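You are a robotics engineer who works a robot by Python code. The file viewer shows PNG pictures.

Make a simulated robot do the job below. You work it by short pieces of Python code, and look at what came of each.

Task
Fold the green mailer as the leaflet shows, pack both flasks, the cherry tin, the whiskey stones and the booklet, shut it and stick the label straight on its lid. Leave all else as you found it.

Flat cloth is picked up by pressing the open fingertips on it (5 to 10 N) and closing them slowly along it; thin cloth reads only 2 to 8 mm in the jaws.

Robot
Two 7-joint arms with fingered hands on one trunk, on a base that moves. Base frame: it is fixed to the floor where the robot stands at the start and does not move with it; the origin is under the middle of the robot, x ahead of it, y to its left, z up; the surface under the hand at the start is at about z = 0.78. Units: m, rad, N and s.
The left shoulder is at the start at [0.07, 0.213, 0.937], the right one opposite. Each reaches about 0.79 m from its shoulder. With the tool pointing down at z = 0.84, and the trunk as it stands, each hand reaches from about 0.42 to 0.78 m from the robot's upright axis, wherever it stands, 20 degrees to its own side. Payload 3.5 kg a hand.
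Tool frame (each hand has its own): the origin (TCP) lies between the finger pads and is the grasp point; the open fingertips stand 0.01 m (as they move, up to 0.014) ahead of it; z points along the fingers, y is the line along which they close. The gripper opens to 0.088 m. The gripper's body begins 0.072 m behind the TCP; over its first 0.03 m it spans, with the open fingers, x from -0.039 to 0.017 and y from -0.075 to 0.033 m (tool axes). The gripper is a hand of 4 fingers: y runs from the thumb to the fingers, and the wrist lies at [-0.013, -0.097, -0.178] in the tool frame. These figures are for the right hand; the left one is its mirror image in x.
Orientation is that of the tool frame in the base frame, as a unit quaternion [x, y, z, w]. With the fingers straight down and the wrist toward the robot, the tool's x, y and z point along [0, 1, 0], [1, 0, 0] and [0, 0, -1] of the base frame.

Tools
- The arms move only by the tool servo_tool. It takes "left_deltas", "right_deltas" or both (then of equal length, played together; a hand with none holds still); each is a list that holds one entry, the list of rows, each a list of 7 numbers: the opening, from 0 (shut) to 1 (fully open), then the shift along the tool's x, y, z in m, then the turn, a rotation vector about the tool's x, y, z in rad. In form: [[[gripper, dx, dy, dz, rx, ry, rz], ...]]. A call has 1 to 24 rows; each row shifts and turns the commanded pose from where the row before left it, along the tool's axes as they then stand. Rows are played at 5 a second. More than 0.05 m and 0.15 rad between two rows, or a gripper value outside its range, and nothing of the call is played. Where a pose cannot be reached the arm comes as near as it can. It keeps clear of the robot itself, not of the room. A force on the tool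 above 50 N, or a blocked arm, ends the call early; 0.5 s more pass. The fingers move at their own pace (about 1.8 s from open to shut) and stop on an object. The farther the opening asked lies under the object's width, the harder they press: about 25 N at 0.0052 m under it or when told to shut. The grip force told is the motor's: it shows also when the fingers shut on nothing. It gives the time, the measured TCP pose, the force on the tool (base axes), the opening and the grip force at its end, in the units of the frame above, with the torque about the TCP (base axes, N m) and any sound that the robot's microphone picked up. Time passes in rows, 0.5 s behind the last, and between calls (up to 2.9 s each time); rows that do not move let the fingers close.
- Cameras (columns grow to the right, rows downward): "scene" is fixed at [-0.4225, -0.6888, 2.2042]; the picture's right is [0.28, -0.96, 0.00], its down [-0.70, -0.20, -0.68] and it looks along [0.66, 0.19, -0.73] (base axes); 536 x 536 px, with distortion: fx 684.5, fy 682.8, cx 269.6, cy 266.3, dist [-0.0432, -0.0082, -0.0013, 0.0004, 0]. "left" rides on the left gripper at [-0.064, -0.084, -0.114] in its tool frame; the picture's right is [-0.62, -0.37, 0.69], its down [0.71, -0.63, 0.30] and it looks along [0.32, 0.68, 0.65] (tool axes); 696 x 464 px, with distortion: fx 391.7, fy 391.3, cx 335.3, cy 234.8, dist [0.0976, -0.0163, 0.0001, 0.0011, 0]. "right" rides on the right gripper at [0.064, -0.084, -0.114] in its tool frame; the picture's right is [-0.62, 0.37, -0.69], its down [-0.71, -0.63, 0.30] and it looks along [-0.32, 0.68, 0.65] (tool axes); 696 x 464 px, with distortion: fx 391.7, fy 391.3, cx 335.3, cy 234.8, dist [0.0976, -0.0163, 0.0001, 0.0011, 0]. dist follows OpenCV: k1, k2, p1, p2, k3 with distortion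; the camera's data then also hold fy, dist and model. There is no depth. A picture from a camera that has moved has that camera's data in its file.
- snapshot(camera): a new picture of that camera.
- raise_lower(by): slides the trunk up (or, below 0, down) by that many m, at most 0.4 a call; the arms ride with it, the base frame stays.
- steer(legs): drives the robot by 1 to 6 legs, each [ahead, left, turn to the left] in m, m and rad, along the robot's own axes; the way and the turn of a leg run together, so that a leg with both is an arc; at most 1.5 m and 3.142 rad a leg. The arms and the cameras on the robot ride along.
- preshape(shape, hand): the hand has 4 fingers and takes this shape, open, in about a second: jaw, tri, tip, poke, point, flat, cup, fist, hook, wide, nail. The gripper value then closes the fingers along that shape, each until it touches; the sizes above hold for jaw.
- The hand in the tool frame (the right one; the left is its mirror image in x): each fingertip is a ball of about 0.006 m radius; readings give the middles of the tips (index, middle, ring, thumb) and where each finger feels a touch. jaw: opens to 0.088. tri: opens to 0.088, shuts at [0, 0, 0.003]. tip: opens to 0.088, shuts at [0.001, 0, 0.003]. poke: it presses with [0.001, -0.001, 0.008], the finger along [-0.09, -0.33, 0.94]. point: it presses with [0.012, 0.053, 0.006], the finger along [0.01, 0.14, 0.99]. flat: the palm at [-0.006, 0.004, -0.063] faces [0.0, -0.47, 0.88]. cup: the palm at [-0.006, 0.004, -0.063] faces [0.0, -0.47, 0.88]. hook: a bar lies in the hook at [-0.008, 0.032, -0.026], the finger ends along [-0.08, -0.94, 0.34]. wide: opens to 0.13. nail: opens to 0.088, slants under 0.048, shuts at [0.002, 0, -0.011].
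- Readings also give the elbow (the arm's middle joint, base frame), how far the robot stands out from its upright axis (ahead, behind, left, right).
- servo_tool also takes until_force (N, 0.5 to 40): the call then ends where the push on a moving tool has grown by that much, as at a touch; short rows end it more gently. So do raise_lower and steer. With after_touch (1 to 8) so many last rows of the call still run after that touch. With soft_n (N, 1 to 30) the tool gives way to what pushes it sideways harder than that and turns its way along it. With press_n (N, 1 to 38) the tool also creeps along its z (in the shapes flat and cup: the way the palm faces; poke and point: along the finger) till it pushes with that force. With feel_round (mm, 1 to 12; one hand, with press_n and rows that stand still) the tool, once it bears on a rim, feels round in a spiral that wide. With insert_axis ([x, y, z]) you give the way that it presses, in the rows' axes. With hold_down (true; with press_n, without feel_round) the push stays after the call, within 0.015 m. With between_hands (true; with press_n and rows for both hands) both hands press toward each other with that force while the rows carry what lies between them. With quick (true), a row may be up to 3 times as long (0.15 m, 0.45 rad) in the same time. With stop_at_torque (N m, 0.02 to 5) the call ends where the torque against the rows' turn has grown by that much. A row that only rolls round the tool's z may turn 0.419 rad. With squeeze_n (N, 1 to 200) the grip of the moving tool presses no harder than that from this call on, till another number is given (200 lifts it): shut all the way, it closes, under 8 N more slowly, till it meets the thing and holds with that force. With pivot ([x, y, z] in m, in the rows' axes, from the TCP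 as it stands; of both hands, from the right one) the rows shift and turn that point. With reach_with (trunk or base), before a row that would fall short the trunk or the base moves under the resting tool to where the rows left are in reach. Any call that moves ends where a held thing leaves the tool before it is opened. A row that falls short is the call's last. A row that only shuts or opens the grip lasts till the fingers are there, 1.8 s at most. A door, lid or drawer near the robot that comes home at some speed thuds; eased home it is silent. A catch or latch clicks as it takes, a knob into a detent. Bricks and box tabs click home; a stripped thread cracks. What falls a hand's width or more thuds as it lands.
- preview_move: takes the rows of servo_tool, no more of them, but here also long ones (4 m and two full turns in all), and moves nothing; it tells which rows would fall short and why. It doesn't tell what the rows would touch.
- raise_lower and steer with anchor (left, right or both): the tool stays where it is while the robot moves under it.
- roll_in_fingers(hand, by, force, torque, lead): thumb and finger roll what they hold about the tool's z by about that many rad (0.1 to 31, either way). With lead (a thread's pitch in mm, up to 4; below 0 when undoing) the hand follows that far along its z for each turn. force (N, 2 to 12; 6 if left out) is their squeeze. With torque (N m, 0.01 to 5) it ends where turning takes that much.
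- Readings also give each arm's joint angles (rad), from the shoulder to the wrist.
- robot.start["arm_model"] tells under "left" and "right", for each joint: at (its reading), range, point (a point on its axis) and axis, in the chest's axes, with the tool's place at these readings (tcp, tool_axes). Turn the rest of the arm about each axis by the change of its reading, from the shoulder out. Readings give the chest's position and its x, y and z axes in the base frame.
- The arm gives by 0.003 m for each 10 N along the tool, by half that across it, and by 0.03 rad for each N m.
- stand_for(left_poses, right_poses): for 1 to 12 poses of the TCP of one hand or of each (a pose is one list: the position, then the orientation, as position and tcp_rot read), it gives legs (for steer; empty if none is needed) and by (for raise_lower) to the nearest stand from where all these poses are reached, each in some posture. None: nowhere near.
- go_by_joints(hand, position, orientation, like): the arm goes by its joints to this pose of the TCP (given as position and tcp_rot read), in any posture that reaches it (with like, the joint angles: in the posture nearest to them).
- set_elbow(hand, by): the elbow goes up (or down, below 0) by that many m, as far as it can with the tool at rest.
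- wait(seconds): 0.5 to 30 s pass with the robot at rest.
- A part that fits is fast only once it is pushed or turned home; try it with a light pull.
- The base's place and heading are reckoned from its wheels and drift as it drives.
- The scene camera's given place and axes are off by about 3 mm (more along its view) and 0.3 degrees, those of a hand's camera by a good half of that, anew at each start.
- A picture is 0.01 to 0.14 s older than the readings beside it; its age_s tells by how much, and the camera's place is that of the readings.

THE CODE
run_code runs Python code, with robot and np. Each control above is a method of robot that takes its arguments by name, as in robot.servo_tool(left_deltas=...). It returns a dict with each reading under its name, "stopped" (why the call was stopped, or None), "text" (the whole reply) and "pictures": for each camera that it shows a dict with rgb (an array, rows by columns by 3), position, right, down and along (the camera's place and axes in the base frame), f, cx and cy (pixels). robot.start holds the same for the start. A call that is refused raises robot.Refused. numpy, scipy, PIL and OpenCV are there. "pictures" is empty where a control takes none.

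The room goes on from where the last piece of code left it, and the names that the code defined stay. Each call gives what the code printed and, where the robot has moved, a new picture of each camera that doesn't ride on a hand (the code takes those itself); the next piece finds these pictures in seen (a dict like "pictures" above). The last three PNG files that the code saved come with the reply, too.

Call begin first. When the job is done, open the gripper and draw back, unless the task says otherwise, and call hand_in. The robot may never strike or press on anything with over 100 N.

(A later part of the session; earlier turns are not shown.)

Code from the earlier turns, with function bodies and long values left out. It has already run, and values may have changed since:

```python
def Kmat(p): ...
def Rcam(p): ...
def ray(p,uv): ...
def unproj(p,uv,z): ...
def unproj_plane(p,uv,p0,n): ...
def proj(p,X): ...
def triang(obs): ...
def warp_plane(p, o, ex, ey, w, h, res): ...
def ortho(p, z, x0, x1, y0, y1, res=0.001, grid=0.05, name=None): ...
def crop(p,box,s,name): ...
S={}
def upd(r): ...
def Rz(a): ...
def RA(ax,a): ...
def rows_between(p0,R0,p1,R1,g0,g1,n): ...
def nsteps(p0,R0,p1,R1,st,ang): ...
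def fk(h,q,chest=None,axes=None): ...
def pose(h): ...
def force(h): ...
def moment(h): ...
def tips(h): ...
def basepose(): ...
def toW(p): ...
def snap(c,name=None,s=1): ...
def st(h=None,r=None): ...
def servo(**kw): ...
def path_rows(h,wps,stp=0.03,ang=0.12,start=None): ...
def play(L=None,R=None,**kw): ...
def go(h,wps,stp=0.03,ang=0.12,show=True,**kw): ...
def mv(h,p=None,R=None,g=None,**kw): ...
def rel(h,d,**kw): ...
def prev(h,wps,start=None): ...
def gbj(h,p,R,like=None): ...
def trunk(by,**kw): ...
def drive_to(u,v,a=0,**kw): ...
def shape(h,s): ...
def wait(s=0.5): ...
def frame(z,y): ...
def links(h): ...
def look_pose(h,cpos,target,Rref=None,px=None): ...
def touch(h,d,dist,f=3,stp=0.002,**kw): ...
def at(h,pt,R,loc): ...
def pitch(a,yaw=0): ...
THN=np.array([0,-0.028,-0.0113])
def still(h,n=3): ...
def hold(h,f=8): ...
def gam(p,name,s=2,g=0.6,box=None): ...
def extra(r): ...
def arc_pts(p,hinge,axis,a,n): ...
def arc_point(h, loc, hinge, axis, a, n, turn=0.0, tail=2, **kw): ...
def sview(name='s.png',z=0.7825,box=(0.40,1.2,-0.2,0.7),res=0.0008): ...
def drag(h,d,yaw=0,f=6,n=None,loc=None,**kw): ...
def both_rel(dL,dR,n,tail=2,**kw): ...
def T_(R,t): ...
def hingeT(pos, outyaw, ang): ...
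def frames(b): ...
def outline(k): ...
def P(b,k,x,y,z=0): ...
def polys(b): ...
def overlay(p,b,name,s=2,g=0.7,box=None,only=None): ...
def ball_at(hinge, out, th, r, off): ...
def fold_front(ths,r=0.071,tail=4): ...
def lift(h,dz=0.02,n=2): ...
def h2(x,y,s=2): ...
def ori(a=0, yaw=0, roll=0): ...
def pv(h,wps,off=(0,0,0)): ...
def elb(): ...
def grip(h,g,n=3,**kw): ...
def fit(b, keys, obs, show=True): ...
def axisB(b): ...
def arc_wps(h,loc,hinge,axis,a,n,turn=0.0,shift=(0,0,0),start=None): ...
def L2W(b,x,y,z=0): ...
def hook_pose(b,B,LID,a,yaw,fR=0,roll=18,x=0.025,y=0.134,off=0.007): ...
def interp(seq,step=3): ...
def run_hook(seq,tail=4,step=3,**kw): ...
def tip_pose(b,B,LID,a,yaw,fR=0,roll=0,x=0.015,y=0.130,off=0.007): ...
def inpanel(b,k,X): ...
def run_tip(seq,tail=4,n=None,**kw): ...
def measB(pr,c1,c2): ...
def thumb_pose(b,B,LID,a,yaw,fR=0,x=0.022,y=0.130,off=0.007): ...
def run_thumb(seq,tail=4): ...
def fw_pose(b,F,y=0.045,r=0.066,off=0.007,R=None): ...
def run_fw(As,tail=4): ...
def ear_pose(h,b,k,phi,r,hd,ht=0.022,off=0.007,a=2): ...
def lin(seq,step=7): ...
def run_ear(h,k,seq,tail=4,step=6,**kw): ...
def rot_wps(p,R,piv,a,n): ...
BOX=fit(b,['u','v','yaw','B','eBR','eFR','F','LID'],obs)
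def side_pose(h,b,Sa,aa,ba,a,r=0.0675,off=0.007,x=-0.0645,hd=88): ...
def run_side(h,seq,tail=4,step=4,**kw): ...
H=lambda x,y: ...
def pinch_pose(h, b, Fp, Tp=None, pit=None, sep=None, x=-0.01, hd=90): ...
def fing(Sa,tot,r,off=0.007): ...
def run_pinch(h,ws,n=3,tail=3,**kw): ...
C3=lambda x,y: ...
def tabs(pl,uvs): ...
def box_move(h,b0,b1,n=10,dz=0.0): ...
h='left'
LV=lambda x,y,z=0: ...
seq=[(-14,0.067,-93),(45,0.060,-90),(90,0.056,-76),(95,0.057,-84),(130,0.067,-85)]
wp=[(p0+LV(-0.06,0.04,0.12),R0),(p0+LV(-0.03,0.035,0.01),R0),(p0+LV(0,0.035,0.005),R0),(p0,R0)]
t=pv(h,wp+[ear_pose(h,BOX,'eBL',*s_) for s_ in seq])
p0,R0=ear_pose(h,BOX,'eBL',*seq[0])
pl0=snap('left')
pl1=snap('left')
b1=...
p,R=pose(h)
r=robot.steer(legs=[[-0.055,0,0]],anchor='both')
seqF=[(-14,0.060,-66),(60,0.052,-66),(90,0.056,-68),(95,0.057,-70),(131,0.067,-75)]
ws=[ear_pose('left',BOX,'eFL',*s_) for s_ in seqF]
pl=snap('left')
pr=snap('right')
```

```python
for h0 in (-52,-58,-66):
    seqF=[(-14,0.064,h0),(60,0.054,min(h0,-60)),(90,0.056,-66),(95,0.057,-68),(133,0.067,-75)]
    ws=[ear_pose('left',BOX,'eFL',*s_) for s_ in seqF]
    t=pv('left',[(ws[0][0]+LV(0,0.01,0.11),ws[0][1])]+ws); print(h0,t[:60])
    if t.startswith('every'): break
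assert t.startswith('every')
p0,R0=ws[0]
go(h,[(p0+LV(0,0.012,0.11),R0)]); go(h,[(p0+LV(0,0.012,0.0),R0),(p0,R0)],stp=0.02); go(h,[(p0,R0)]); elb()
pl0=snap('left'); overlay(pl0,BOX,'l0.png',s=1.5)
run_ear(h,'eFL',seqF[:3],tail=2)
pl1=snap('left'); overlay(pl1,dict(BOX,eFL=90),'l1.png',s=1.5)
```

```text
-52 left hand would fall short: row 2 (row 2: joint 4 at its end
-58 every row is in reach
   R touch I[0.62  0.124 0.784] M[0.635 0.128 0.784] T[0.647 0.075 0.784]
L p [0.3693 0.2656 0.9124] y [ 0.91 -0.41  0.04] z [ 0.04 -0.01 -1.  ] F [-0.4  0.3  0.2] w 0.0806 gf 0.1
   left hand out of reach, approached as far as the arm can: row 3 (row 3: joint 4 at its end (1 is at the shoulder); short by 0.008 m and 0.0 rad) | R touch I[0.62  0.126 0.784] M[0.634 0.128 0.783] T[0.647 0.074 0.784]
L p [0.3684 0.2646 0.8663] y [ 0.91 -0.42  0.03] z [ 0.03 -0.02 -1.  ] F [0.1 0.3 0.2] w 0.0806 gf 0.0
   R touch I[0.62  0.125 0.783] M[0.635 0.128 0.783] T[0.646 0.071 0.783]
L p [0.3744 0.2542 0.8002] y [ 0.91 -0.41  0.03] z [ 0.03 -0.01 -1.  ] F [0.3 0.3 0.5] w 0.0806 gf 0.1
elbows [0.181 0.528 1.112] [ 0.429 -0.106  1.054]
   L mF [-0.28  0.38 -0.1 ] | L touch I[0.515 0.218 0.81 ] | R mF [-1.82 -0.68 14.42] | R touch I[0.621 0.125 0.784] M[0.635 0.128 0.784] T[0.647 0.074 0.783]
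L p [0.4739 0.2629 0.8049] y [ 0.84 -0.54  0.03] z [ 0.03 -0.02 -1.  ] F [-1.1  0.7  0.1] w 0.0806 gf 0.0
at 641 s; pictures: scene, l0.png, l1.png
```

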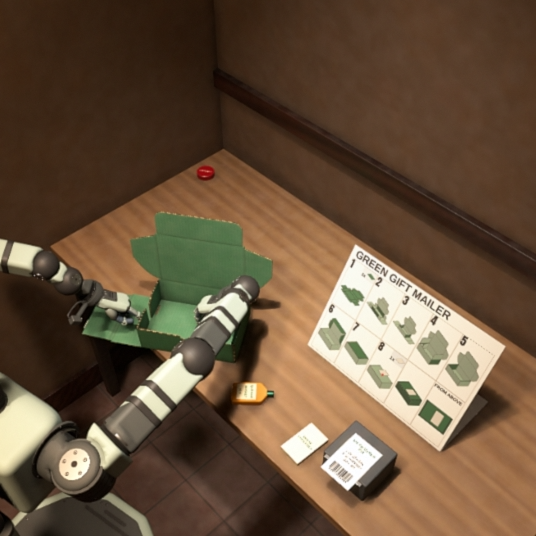

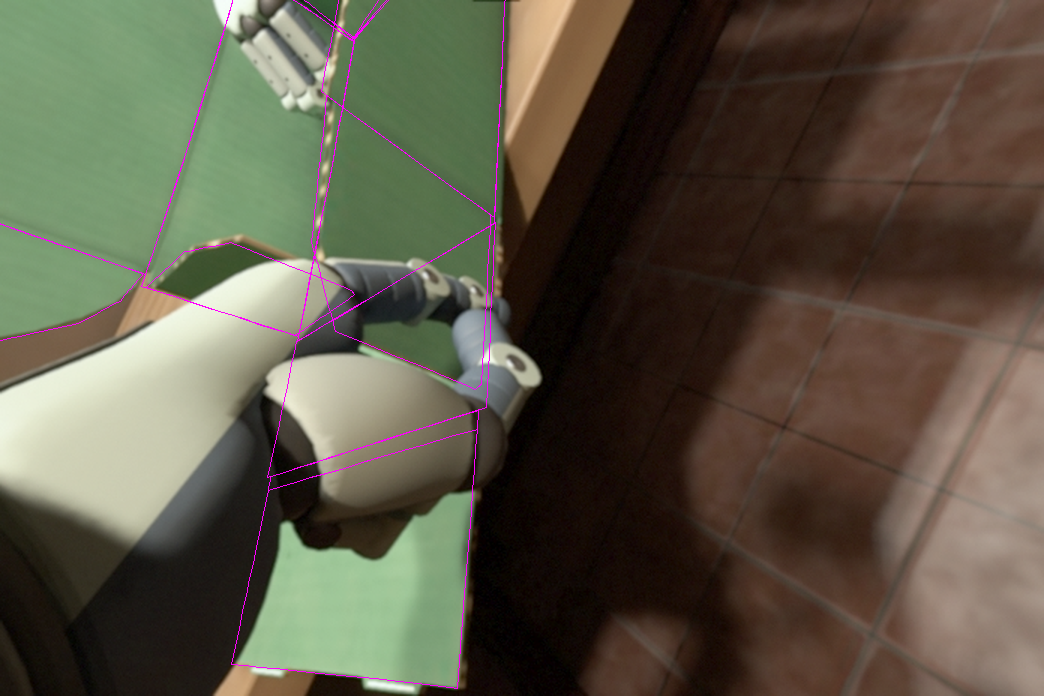

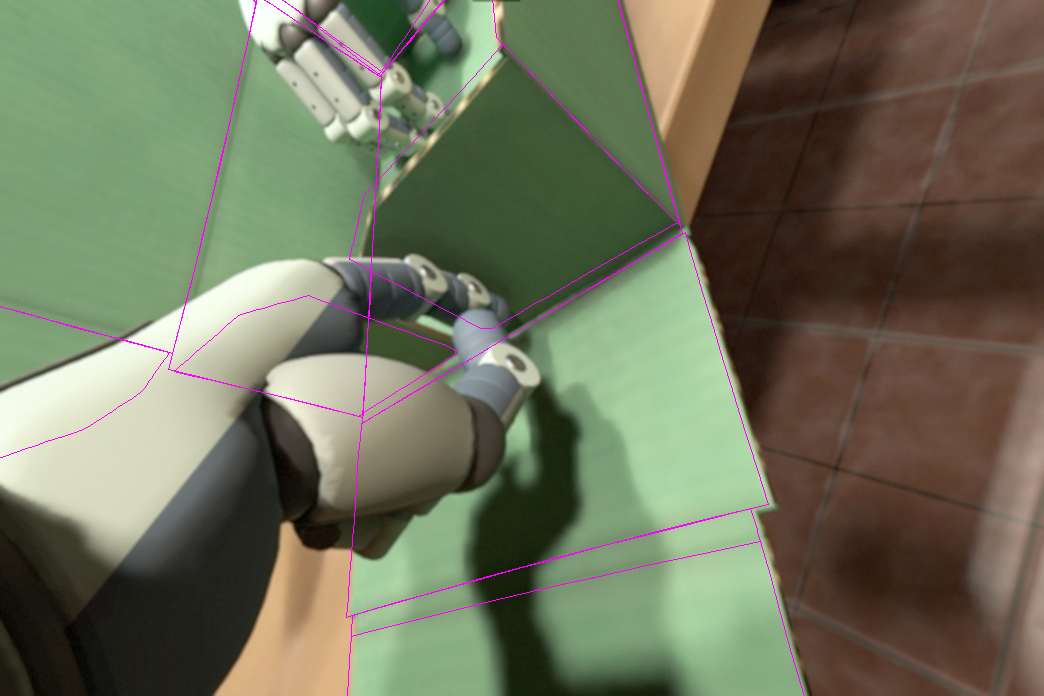

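```python
run_ear(h,'eFL',[(90,0.056,-66),(134,0.067,-64)],step=5)
pl0=snap('left'); overlay(pl0,dict(BOX,eFL=134),'l0.png',s=1.5)
run_ear(h,'eFL',[(134,0.067,-64),(95,0.069,-66),(70,0.069,-70)])
p,R=pose(h); go(h,[(p+LV(0,0.04,0.03),R),(p+LV(0,0.05,0.10),R)])
pl=snap('left'); overlay(pl,dict(BOX,eFL=90),'l1.png',s=1.5); pr=snap('right'); overlay(pr,dict(BOX,eFL=90),'r1.png',s=1.5)
```

```text
L mF [ 0.25  0.97 -0.2 ] | L touch I[0.538 0.174 0.81 ] | R mF [-0.31 -1.15 16.87] | R touch I[0.621 0.125 0.783] T[0.646 0.074 0.783]
L p [0.4966 0.2164 0.8069] y [ 0.86 -0.51  0.03] z [ 0.03 -0.02 -1.  ] F [ 0.3 -0.1 -0.5] w 0.0002 gf 0.0
   L mF [ 0.09 -0.21  0.26] | R mF [-0.32  0.35 16.6 ] | R touch M[0.633 0.128 0.783] T[0.645 0.072 0.782]
L p [0.4682 0.2864 0.8051] y [ 0.8  -0.6   0.04] z [ 0.03 -0.02 -1.  ] F [ 0.3 -0.9  0.4] w 0.0002 gf 0.1
   R touch I[0.619 0.125 0.782] M[0.633 0.128 0.784] T[0.645 0.073 0.782]
L p [0.4427 0.3291 0.9022] y [ 0.8  -0.6   0.04] z [ 0.03 -0.02 -1.  ] F [0.6 0.8 0.1] w 0.0002 gf 0.1
at 649 s; pictures: scene, l0.png, l1.png, r1.png
```

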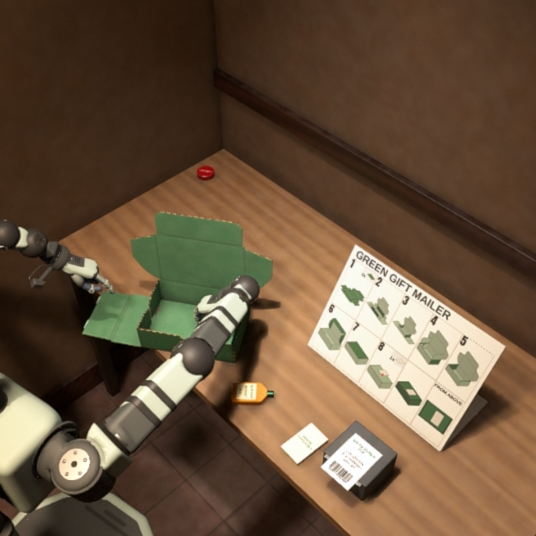

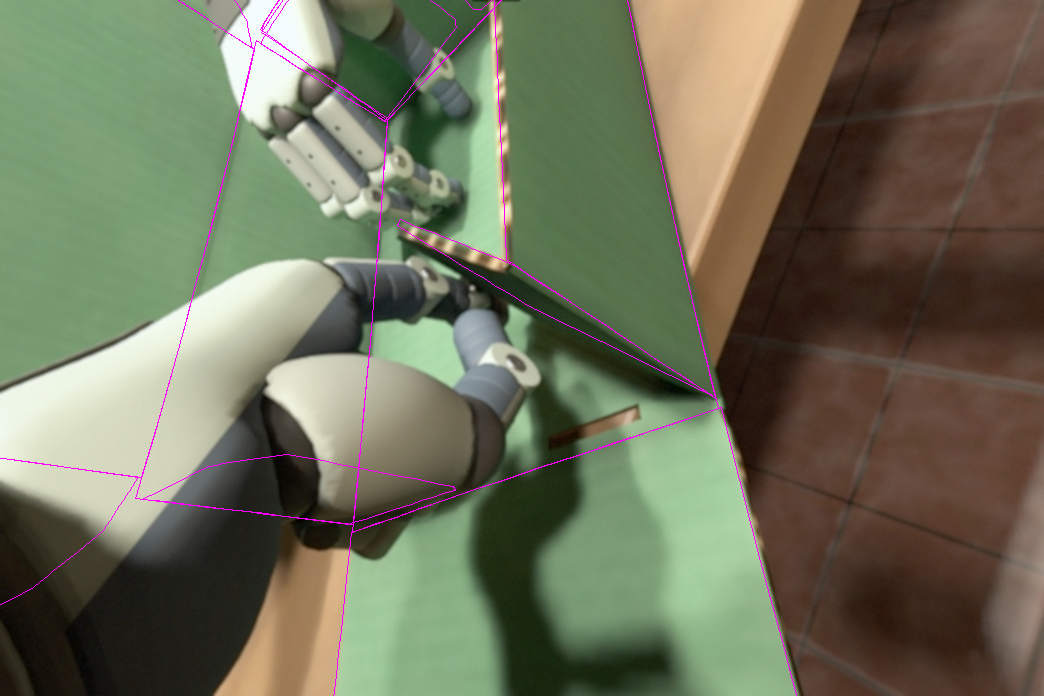

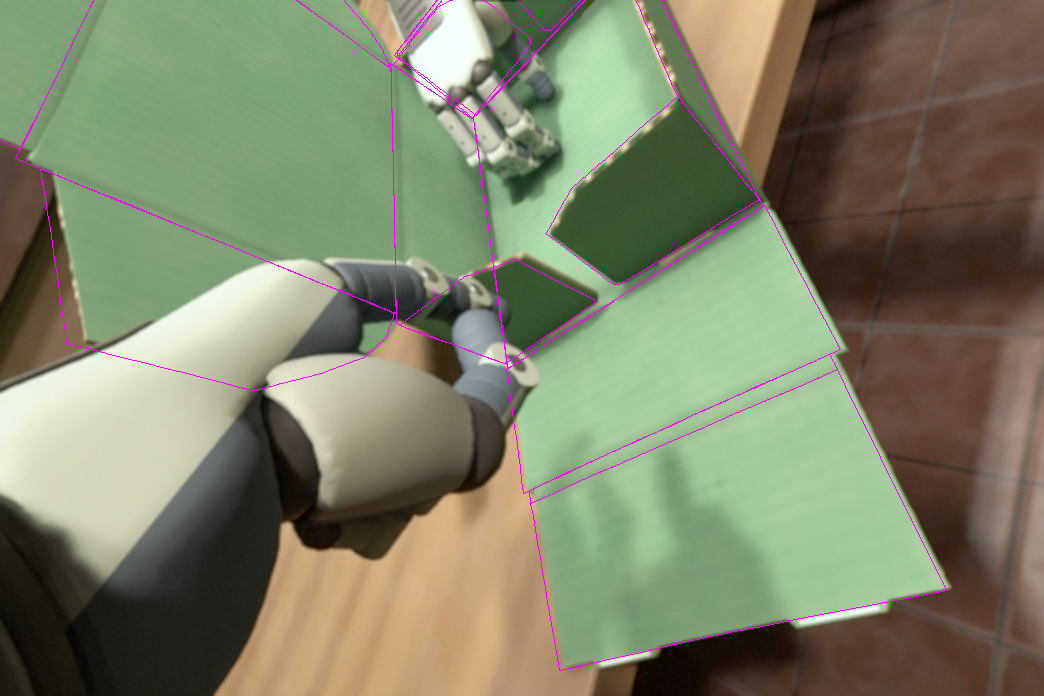

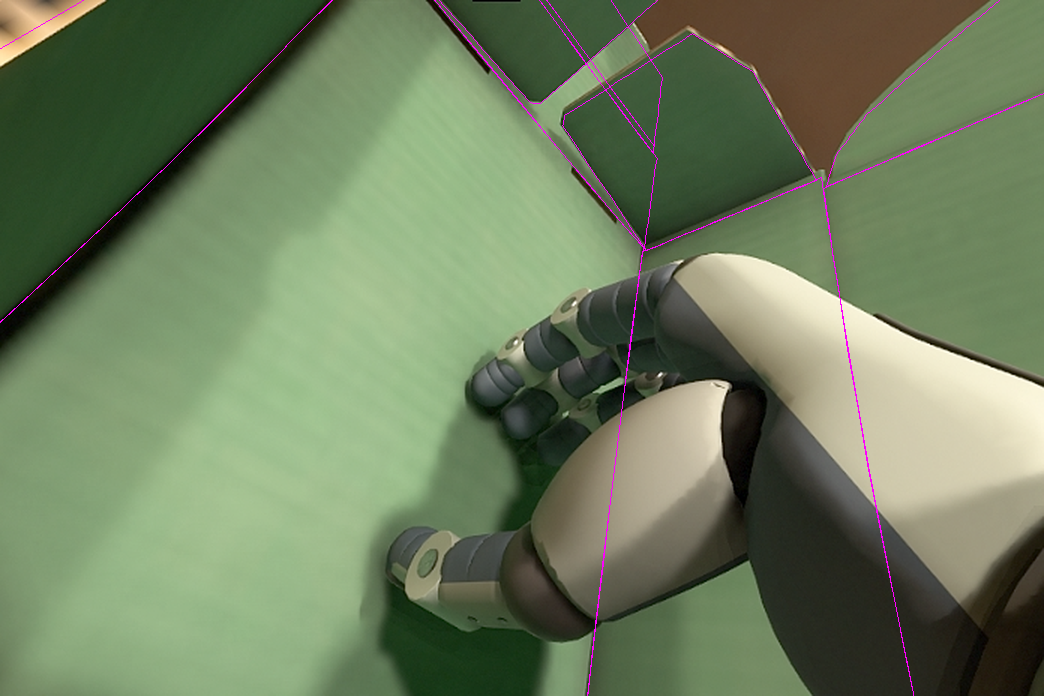

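```python
BOX.update(eFL=89,eBL=86)
KW=dict(x=-0.058,r=0.065)
p0,R0=side_pose(h,BOX,0,0,0,27,r=0.097,off=0.011,x=-0.058); p1,_=side_pose(h,BOX,0,0,0,27,off=0.011,**KW)
seq=[(0,0,0,27),(20,8,7,27),(45,9,8,27),(90,9,8,25),(91,40,25,5),(91,72,32,-22)]
wp=[(p0+[0,0,0.08],R0),(p0,R0),(p1,R0)]
print(p1+R0.apply(THN),p0+R0.apply([0.013,-0.097,-0.178]))
t=pv(h,wp+[side_pose(h,BOX,*s_,**KW) for s_ in seq]); print(t); assert t.startswith('every')
shape(h,'nail'); go(h,[wp[0]+(0.5,)]); elb(); go(h,wp[1:2],stp=0.015); go(h,wp[1:2]); print(tips(h)[3]); elb()
pl=snap('left'); overlay(pl,BOX,'l0.png',s=1.5)
```

```text
[0.4057 0.3287 0.771 ] [0.3192 0.4747 0.8882]
every row is in reach
   R touch I[0.62  0.124 0.783] M[0.632 0.128 0.783] T[0.645 0.074 0.782]
   R touch I[0.619 0.124 0.783] M[0.634 0.127 0.783] T[0.645 0.073 0.782]
L p [0.4059 0.3305 0.8551] y [ 0.51 -0.73  0.46] z [ 0.27 -0.37 -0.89] F [ 0.  -0.2 -0.2] w 0.0439 gf 0.0
elbows [0.055 0.584 1.022] [ 0.43  -0.108  1.057]
   R touch I[0.619 0.124 0.783] M[0.634 0.128 0.782] T[0.645 0.073 0.782]
L p [0.405  0.3284 0.7744] y [ 0.52 -0.73  0.45] z [ 0.26 -0.37 -0.89] F [-0.4  0.8  0.1] w 0.043 gf 0.0
   R touch I[0.62  0.124 0.784] M[0.636 0.128 0.783] T[0.647 0.074 0.784]
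L p [0.4068 0.332  0.774 ] y [ 0.52 -0.72  0.46] z [ 0.26 -0.38 -0.89] F [ 0.  -0.7 -0.1] w 0.043 gf 0.1
[0.389  0.3558 0.7705]
elbows [0.074 0.581 1.01 ] [ 0.429 -0.104  1.059]
at 654 s; pictures: scene, l0.png
```

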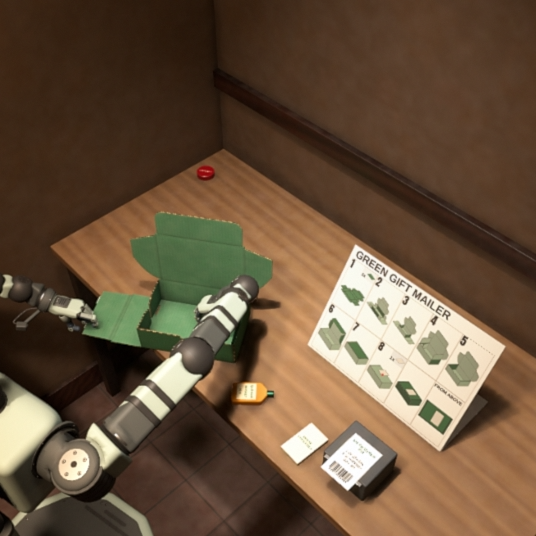

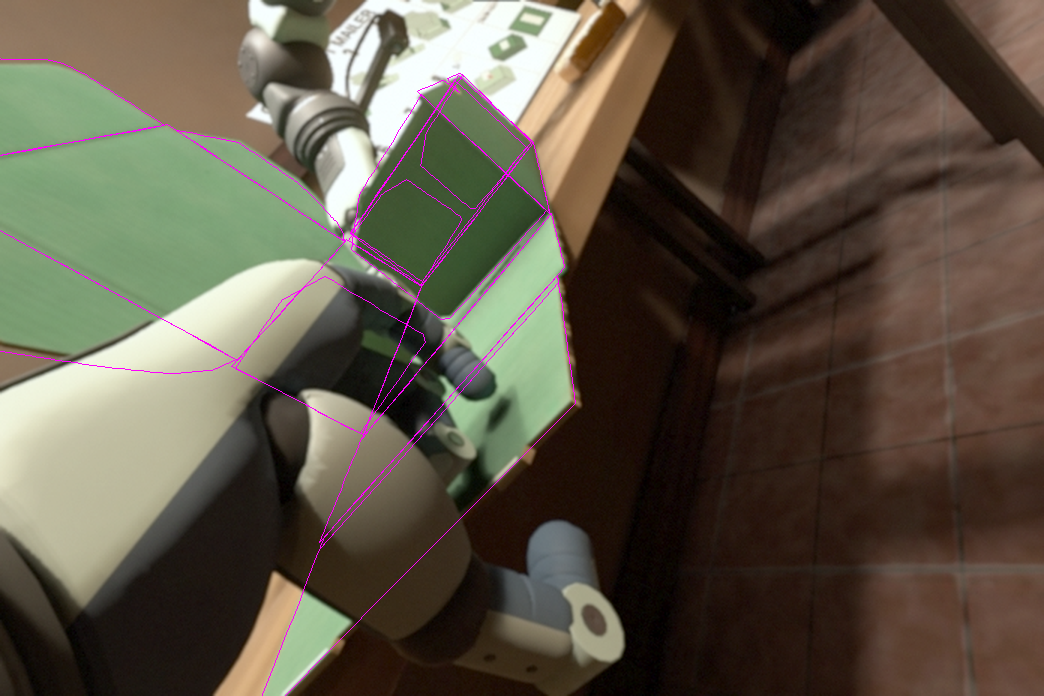

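```python
p1,_=side_pose(h,BOX,0,0,0,27,off=0.010,**KW)
mv(h,p1,R0,stp=0.005); elb()
run_side(h,seq[:2],tail=0,**KW); elb()
run_side(h,seq[1:3],tail=2,**KW); elb()
pl=snap('left'); overlay(pl,dict(BOX,SL=45,aL=9,bL=8),'l0.png',s=1.5)
pr=snap('right'); overlay(pr,dict(BOX,SL=45,aL=9,bL=8),'r0.png',s=1.5)
```

```text
R touch I[0.621 0.125 0.783] T[0.647 0.073 0.783]
L p [0.4222 0.3043 0.7734] y [ 0.52 -0.72  0.46] z [ 0.26 -0.37 -0.89] F [-0.3 -0.1  0.9] w 0.043 gf 0.0
elbows [0.103 0.58  1.01 ] [ 0.43  -0.106  1.053]
   L touch T[0.416 0.314 0.846] | R touch I[0.621 0.124 0.783] M[0.634 0.127 0.783] T[0.647 0.073 0.783]
L p [0.4313 0.2925 0.8443] y [ 0.52 -0.73  0.45] z [ 0.26 -0.37 -0.89] F [-0.1 -0.2 -0.6] w 0.0435 gf 0.1
elbows [0.1   0.576 1.036] [ 0.428 -0.107  1.053]
   L mF [-0.23  0.2  -0.67] | L touch T[0.436 0.28  0.902] | R mF [ 0.36 -0.15 16.7 ] | R touch I[0.621 0.124 0.784] T[0.647 0.073 0.783]
L p [0.4519 0.2599 0.9012] y [ 0.51 -0.73  0.46] z [ 0.27 -0.37 -0.89] F [ 0.5  0.7 -0.6] w 0.0435 gf 0.0
elbows [0.127 0.567 1.067] [ 0.427 -0.106  1.059]
at 660 s; pictures: scene, l0.png, r0.png
```

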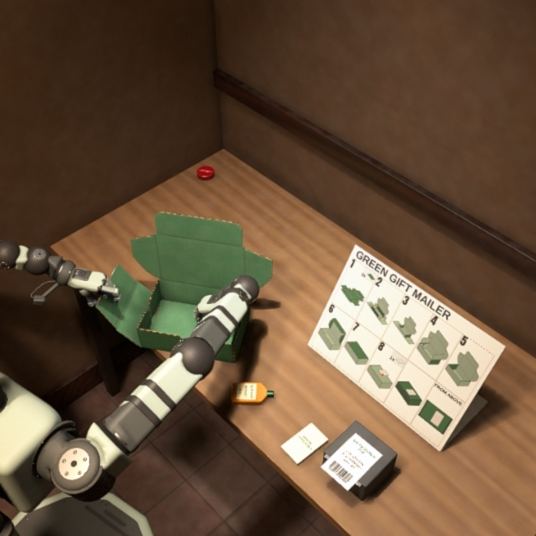

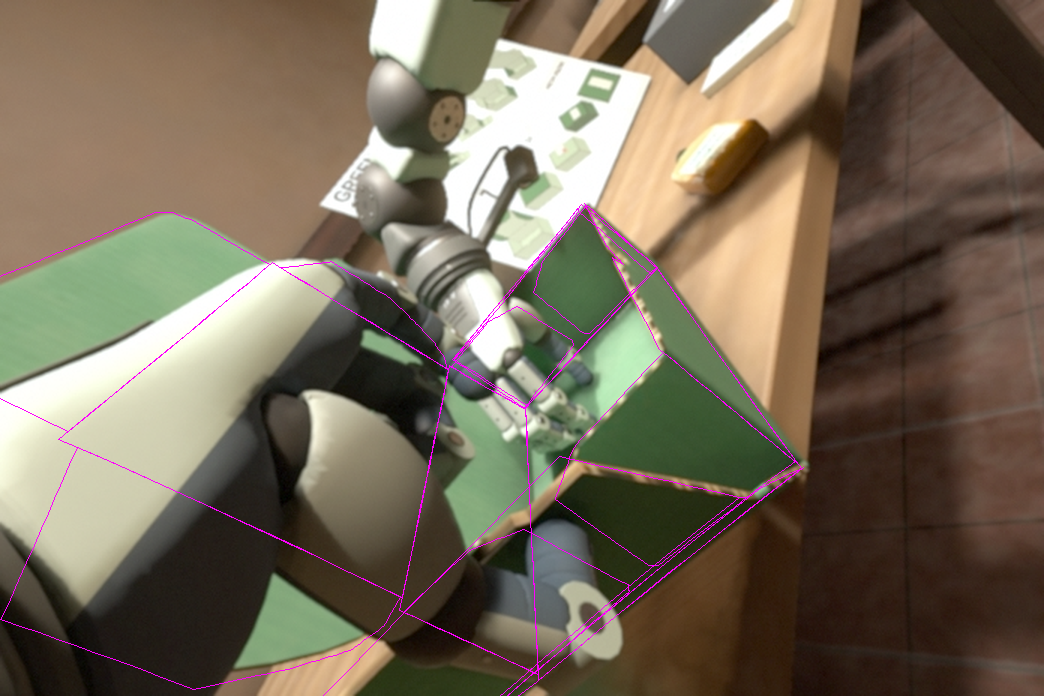

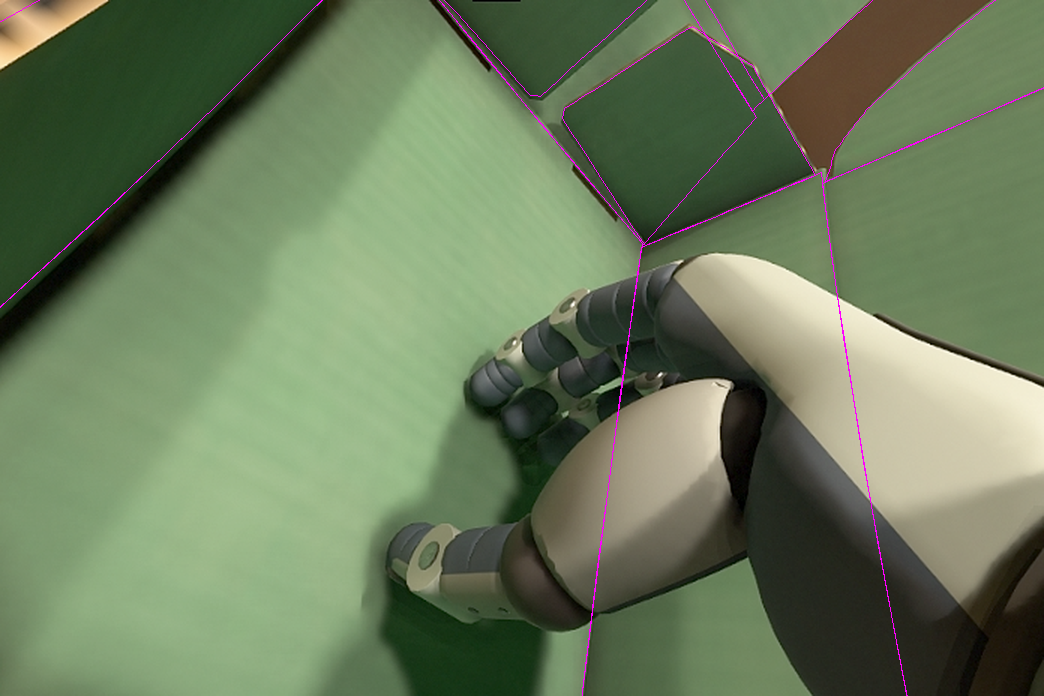

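```python
run_side(h,seq[2:4],tail=2,**KW)
pr=snap('right'); overlay(pr,dict(BOX,SL=90,aL=9,bL=8),'r0.png',s=1.5)
run_side(h,seq[3:5],tail=1,**KW)
run_side(h,[seq[4],(91,68,31,-18)],tail=3,**KW); elb()
pr=snap('right'); overlay(pr,dict(BOX,SL=91,aL=68,bL=31),'r1.png',s=1.5)
sq=[(91,68,31,-18),(91,50,25,-2),(80,42,15,12),(62,38,10,22),(50,34,6,27)]
run_side(h,sq,tail=2,**KW); elb()
pl=snap('left'); overlay(pl,dict(BOX,SL=67,aL=35,bL=26),'l1.png',s=1.5)
```

```text
L mF [-0.35  0.48  0.53] | L touch T[0.503 0.188 0.929] | R mF [ 0.29  0.88 16.15] | R touch I[0.621 0.124 0.783] M[0.634 0.127 0.784] T[0.646 0.073 0.783]
L p [0.5142 0.1657 0.9356] y [ 0.53 -0.74  0.42] z [ 0.24 -0.34 -0.91] F [-1.2  0.3  0.4] w 0.0435 gf 0.1
   L touch T[0.526 0.149 0.892] | R touch I[0.621 0.123 0.784] M[0.634 0.127 0.783] T[0.647 0.074 0.784]
L p [0.5396 0.1268 0.8909] y [ 0.58 -0.81  0.08] z [ 0.05 -0.07 -1.  ] F [-0.2 -0.1  1.8] w 0.0435 gf 0.1
   L mF [-0.21  0.08  1.49] | L touch T[0.532 0.14  0.851] | R mF [ 0.47  0.99 16.24] | R touch I[0.621 0.124 0.781] M[0.635 0.128 0.781] T[0.647 0.074 0.782]
L p [0.5437 0.1208 0.8385] y [ 0.55 -0.77 -0.31] z [-0.18  0.25 -0.95] F [-0.6 -0.2  1.3] w 0.0431 gf 0.1
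elbows [0.308 0.3   1.141] [ 0.428 -0.108  1.056]
   L touch T[0.511 0.172 0.91 ] | R touch I[0.621 0.125 0.783] M[0.635 0.129 0.783] T[0.647 0.075 0.784]
   L mF [-0.19 -0.05  0.13] | R mF [ 0.75  0.59 15.98] | R touch I[0.622 0.126 0.783] M[0.635 0.129 0.784] T[0.646 0.074 0.783]
L p [0.4741 0.2277 0.9191] y [ 0.52 -0.72  0.45] z [ 0.26 -0.37 -0.89] F [0.  0.7 0.5] w 0.0439 gf 0.0
elbows [0.16  0.55  1.085] [ 0.427 -0.108  1.056]
at 676 s; pictures: scene, r0.png, r1.png, l1.png
```

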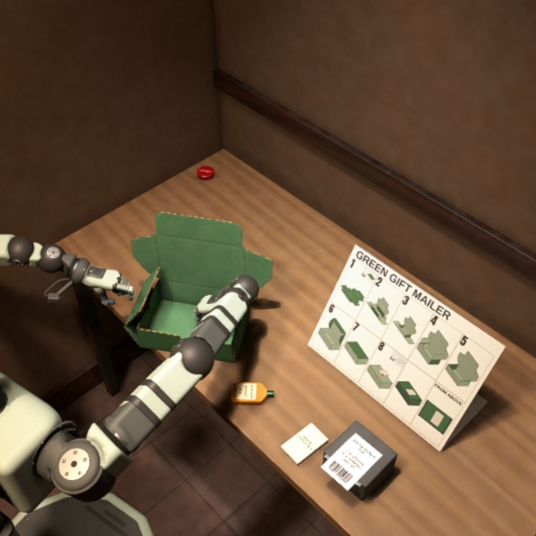

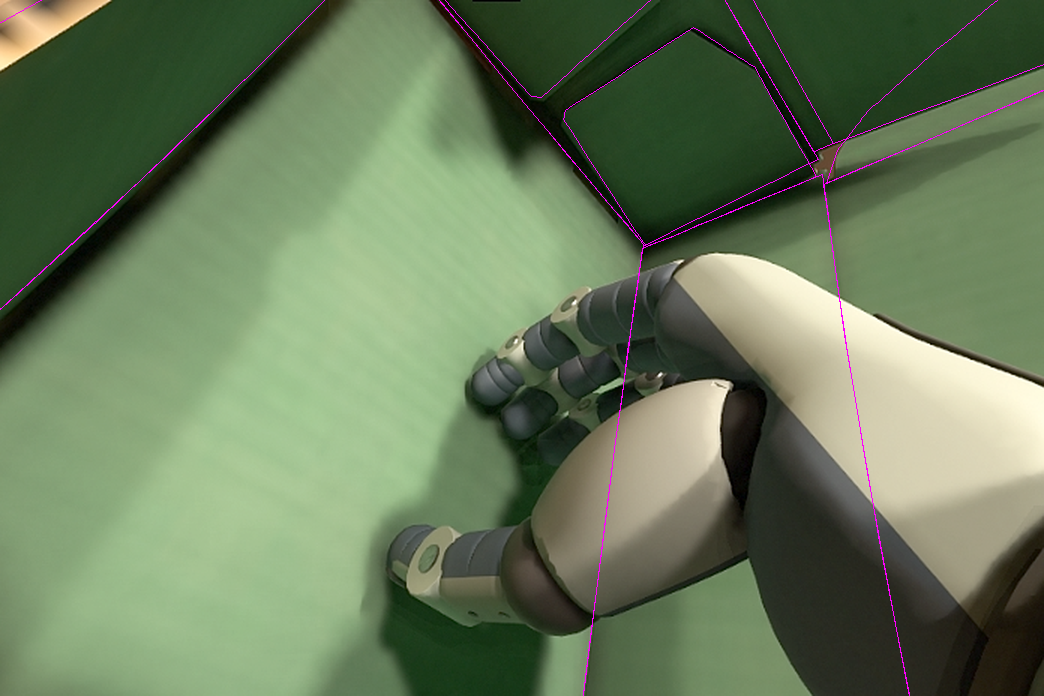

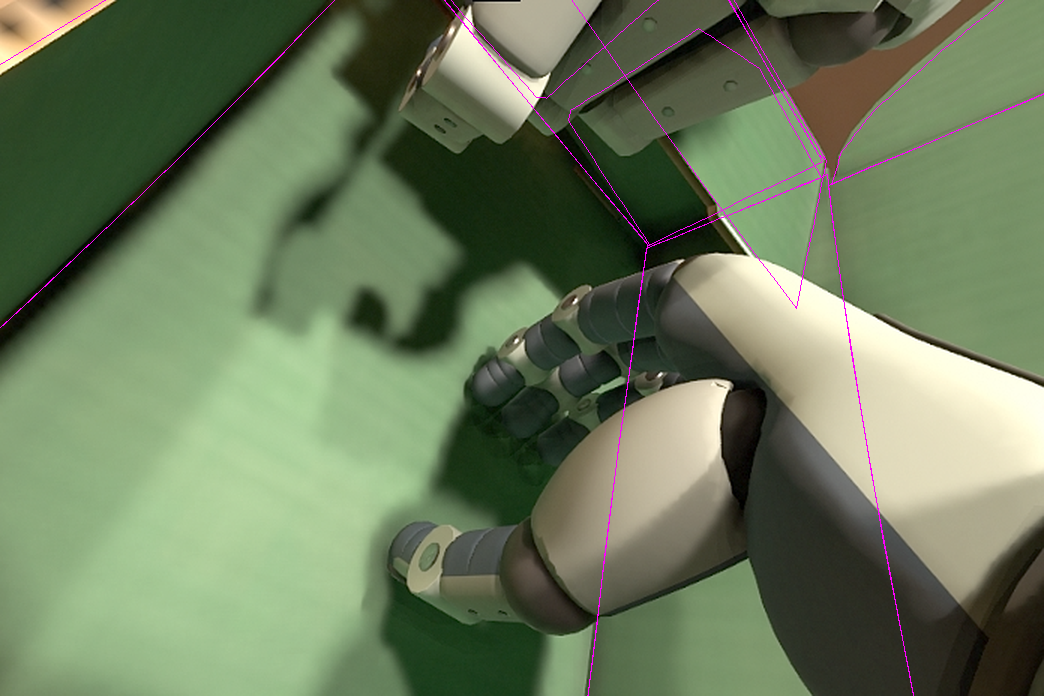

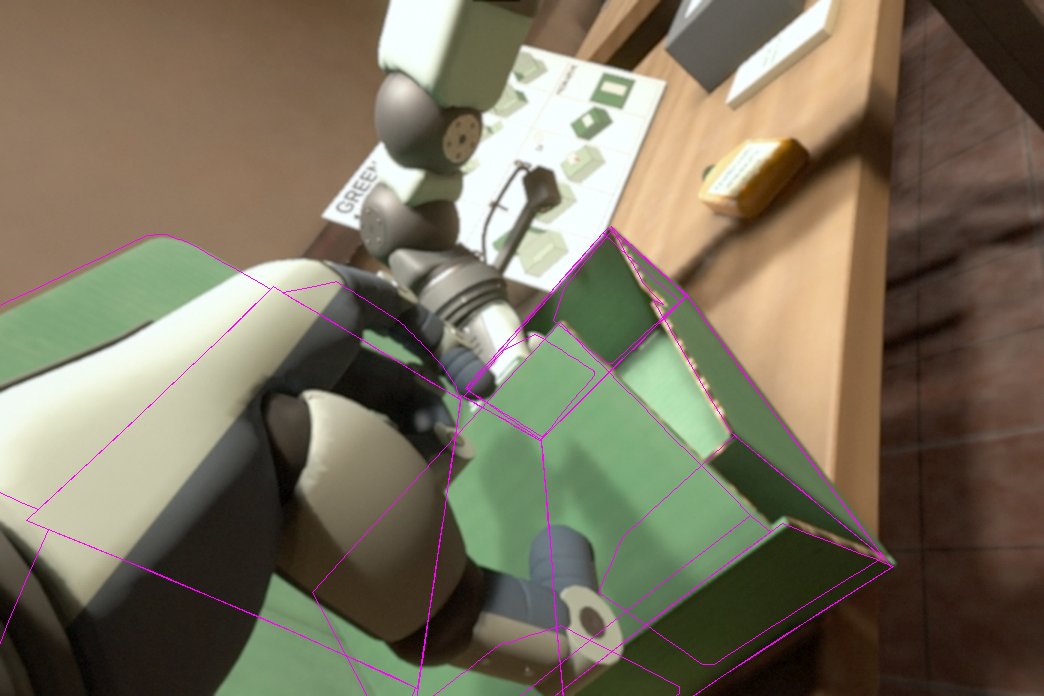

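```python
BOX.update(SL=67,aL=35,bL=27)
w0=pinch_pose(h,BOX,fing(67,62,0.055,0.035),pit=38,sep=0.099)
w1=pinch_pose(h,BOX,fing(67,62,0.055,0.014),pit=38,sep=0.099)
seqP=[pinch_pose(h,BOX,fing(80,63,0.055),pit=38,sep=0.099),pinch_pose(h,BOX,fing(90,68,0.055),pit=38,sep=0.099),
      pinch_pose(h,BOX,fing(90,90,0.053),(0.136,0.050)),pinch_pose(h,BOX,fing(90,105,0.052),(0.134,0.048)),pinch_pose(h,BOX,fing(90,120,0.05),(0.1335,0.046)),pinch_pose(h,BOX,fing(90,135,0.05),(0.1335,0.042)),
      pinch_pose(h,BOX,fing(90,150,0.05),(0.1335,0.038)),pinch_pose(h,BOX,fing(90,160,0.048),(0.1335,0.036))]
p,R=pose(h); pa=p+LV(0,0.03,0.03)
t=pv(h,[(pa,R),w0[:2],w1[:2]]+[w[:2] for w in seqP]); print(t, w0[0]+w0[1].apply([0.013,-0.097,-0.178])); assert t.startswith('every')
mv(h,pa); shape(h,'jaw'); elb()
go(h,[w0]); elb(); go(h,[w1],stp=0.01); mv(h,w1[0],w1[1]); elb()
run_pinch(h,seqP[:3],n=4,squeeze_n=15)
pr=snap('right'); overlay(pr,dict(BOX,SL=90,aL=50,bL=40),'r0.png',s=1.5)
run_pinch(h,seqP[3:],n=3)
pr=snap('right'); overlay(pr,dict(BOX,SL=90,aL=90,bL=70),'r1.png',s=1.5)
print([inpanel(BOX,'base',t) for t in tips(h)])
```

```text
every row is in reach [0.4029 0.4438 0.9793]
   R touch I[0.621 0.125 0.784] M[0.634 0.129 0.783] T[0.647 0.074 0.784]
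L p [0.4569 0.253  0.9476] y [ 0.52 -0.72  0.45] z [ 0.26 -0.37 -0.89] F [0.4 0.  0.1] w 0.0439 gf 0.0
   R touch I[0.621 0.126 0.784] M[0.634 0.129 0.784] T[0.647 0.075 0.783]
elbows [0.131 0.561 1.088] [ 0.428 -0.108  1.055]
   R touch I[0.621 0.126 0.784] M[0.636 0.129 0.783] T[0.645 0.075 0.783]
L p [0.4969 0.2835 0.8999] y [ 0.43 -0.66  0.62] z [ 0.33 -0.52 -0.79] F [ 0.3 -0.7 -0.3] w 0.0815 gf 0.0
elbows [0.142 0.564 1.04 ] [ 0.428 -0.103  1.055]
   R touch I[0.621 0.124 0.783] T[0.646 0.073 0.783]
L p [0.5022 0.2667 0.8853] y [ 0.43 -0.66  0.62] z [ 0.34 -0.51 -0.79] F [-0.   0.7 -0.4] w 0.0815 gf 0.1
   R touch I[0.622 0.124 0.782] M[0.636 0.128 0.783] T[0.647 0.074 0.782]
L p [0.5039 0.268  0.8863] y [ 0.44 -0.66  0.62] z [ 0.34 -0.51 -0.79] F [ 0.1 -0.6 -0.7] w 0.0815 gf 0.1
elbows [0.157 0.562 1.038] [ 0.427 -0.103  1.055]
   L mF [-1.21  1.84  1.65] | L touch I[0.557 0.181 0.864] M[0.57  0.184 0.865] T[0.53  0.231 0.832] | R mF [ 0.31 -0.17 15.84] | R touch I[0.621 0.126 0.782] M[0.635 0.128 0.783] T[0.647 0.073 0.782]
L p [0.5431 0.2109 0.8537] y [ 0.47 -0.71  0.52] z [ 0.29 -0.43 -0.85] F [-0.   0.4  0.5] w 0.0642 gf 3.0
   L mF [-2.02  2.42  3.17] | L touch I[0.537 0.206 0.818] M[0.548 0.214 0.819] T[0.528 0.229 0.82 ] | R mF [ 0.12  0.28 15.93] | R touch I[0.621 0.125 0.783] T[0.647 0.073 0.782]
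L p [0.5352 0.2181 0.8221] y [ 0.55 -0.83  0.02] z [ 0.01 -0.02 -1.  ] F [-1.4  0.1  3. ] w 0.023 gf 1.7
[array([-0.0159,  0.0984,  0.0372]), array([-0.0023,  0.0986,  0.0377]), array([0.0114, 0.0979, 0.0406]), array([-0.011 ,  0.1315,  0.0373])]
at 690 s; pictures: scene, r0.png, r1.png
```

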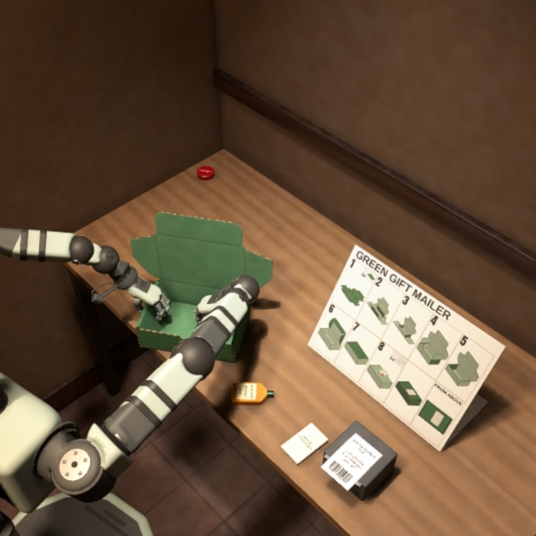

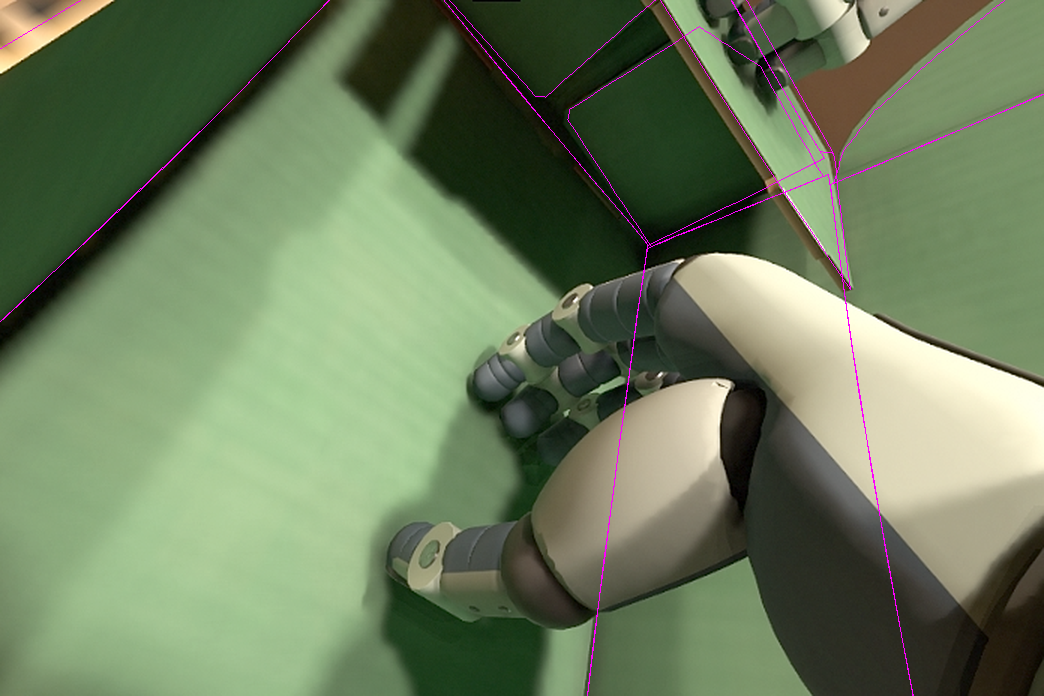

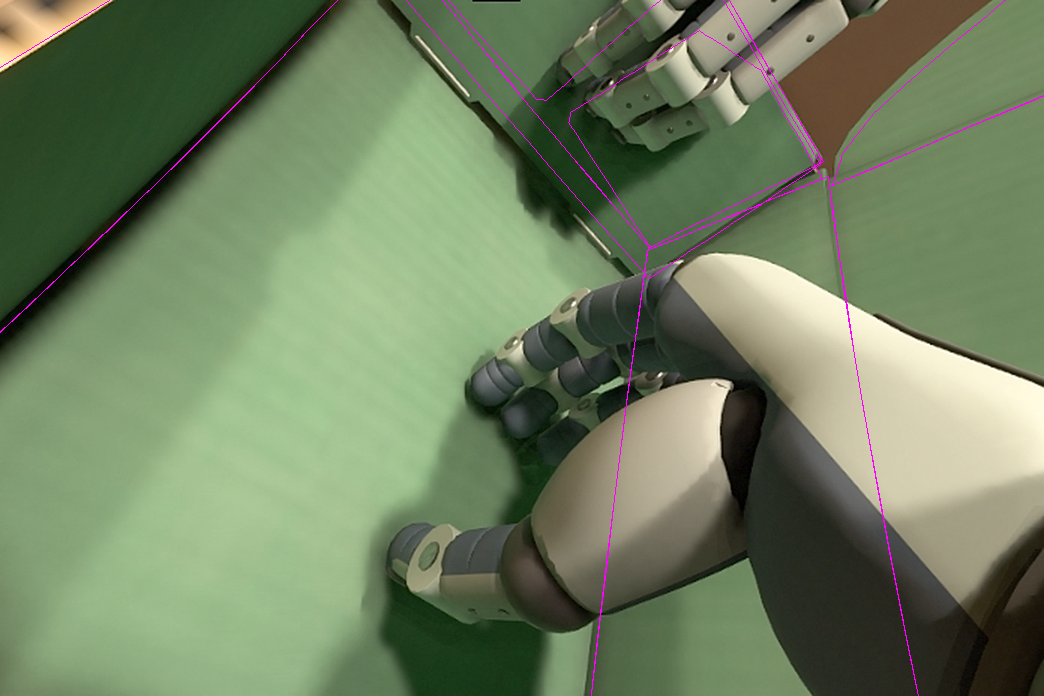

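```python
ws=[pinch_pose(h,BOX,F_,T_p) for F_,T_p in [((0.103,0.042),(0.132,0.038)),((0.108,0.0455),(0.132,0.0395)),((0.113,0.048),(0.1315,0.042))]]
for w in ws:
    run_pinch(h,[(w[0],w[1],max(0,w[2]-0.1))],n=4,tail=2,squeeze_n=20)
    print(moment(h),[inpanel(BOX,'base',t) for t in tips(h)])
    if S['left_grip_width']<0.008: break
pr=snap('right'); gam(pr,'r1.png',s=4,g=0.5,box=(250,0,560,200))
```

```text
L mF [-1.89 -0.14  0.03] | L touch I[0.537 0.207 0.822] M[0.55  0.217 0.821] R[0.561 0.225 0.825] T[0.53  0.23  0.821] | R mF [ 0.27 -0.2  16.82] | R touch I[0.622 0.123 0.782] M[0.636 0.128 0.783] T[0.646 0.073 0.782]
L p [0.5357 0.2206 0.8243] y [ 0.54 -0.83  0.13] z [ 0.07 -0.11 -0.99] F [-1.3 -0.5  0.1] w 0.0174 gf 20.3
[ 0.0172  0.0102 -0.05  ] [array([-0.0159,  0.1021,  0.0413]), array([0.0004, 0.1013, 0.0412]), array([0.0138, 0.1024, 0.0445]), array([-0.0092,  0.1296,  0.0377])]
   L mF [ 1.85 -2.52 -1.62] | L touch I[0.534 0.209 0.824] M[0.547 0.219 0.824] R[0.558 0.226 0.827] T[0.527 0.231 0.82 ] | R mF [-1.31  0.28 16.49] | R touch I[0.62  0.125 0.783] M[0.635 0.127 0.783] T[0.646 0.075 0.783]
L p [0.5323 0.2227 0.8247] y [ 0.53 -0.81  0.25] z [ 0.14 -0.21 -0.97] F [ 1.4 -2.  -1.1] w 0.0168 gf 19.7
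[ 0.0796  0.0817 -0.03  ] [array([-0.0174,  0.1056,  0.0433]), array([-0.0011,  0.104 ,  0.0431]), array([0.0119, 0.1056, 0.0462]), array([-0.0105,  0.1317,  0.0371])]
   L mF [ 3.77 -4.36 -3.14] | L touch I[0.533 0.214 0.83 ] M[0.545 0.223 0.83 ] R[0.557 0.23  0.834] T[0.527 0.232 0.824] | R mF [-2.08  1.89 16.49] | R touch I[0.621 0.124 0.786]
L p [0.5315 0.2259 0.8298] y [ 0.52 -0.8   0.3 ] z [ 0.17 -0.25 -0.95] F [ 3.9 -5.1 -4. ] w 0.0129 gf 20.0
[ 0.0882  0.0868 -0.02  ] [array([-0.0163,  0.1089,  0.0493]), array([-0.0008,  0.1075,  0.0482]), array([0.0138, 0.1093, 0.0518]), array([-0.0095,  0.1343,  0.0428])]
at 695 s; pictures: scene, r1.png
```

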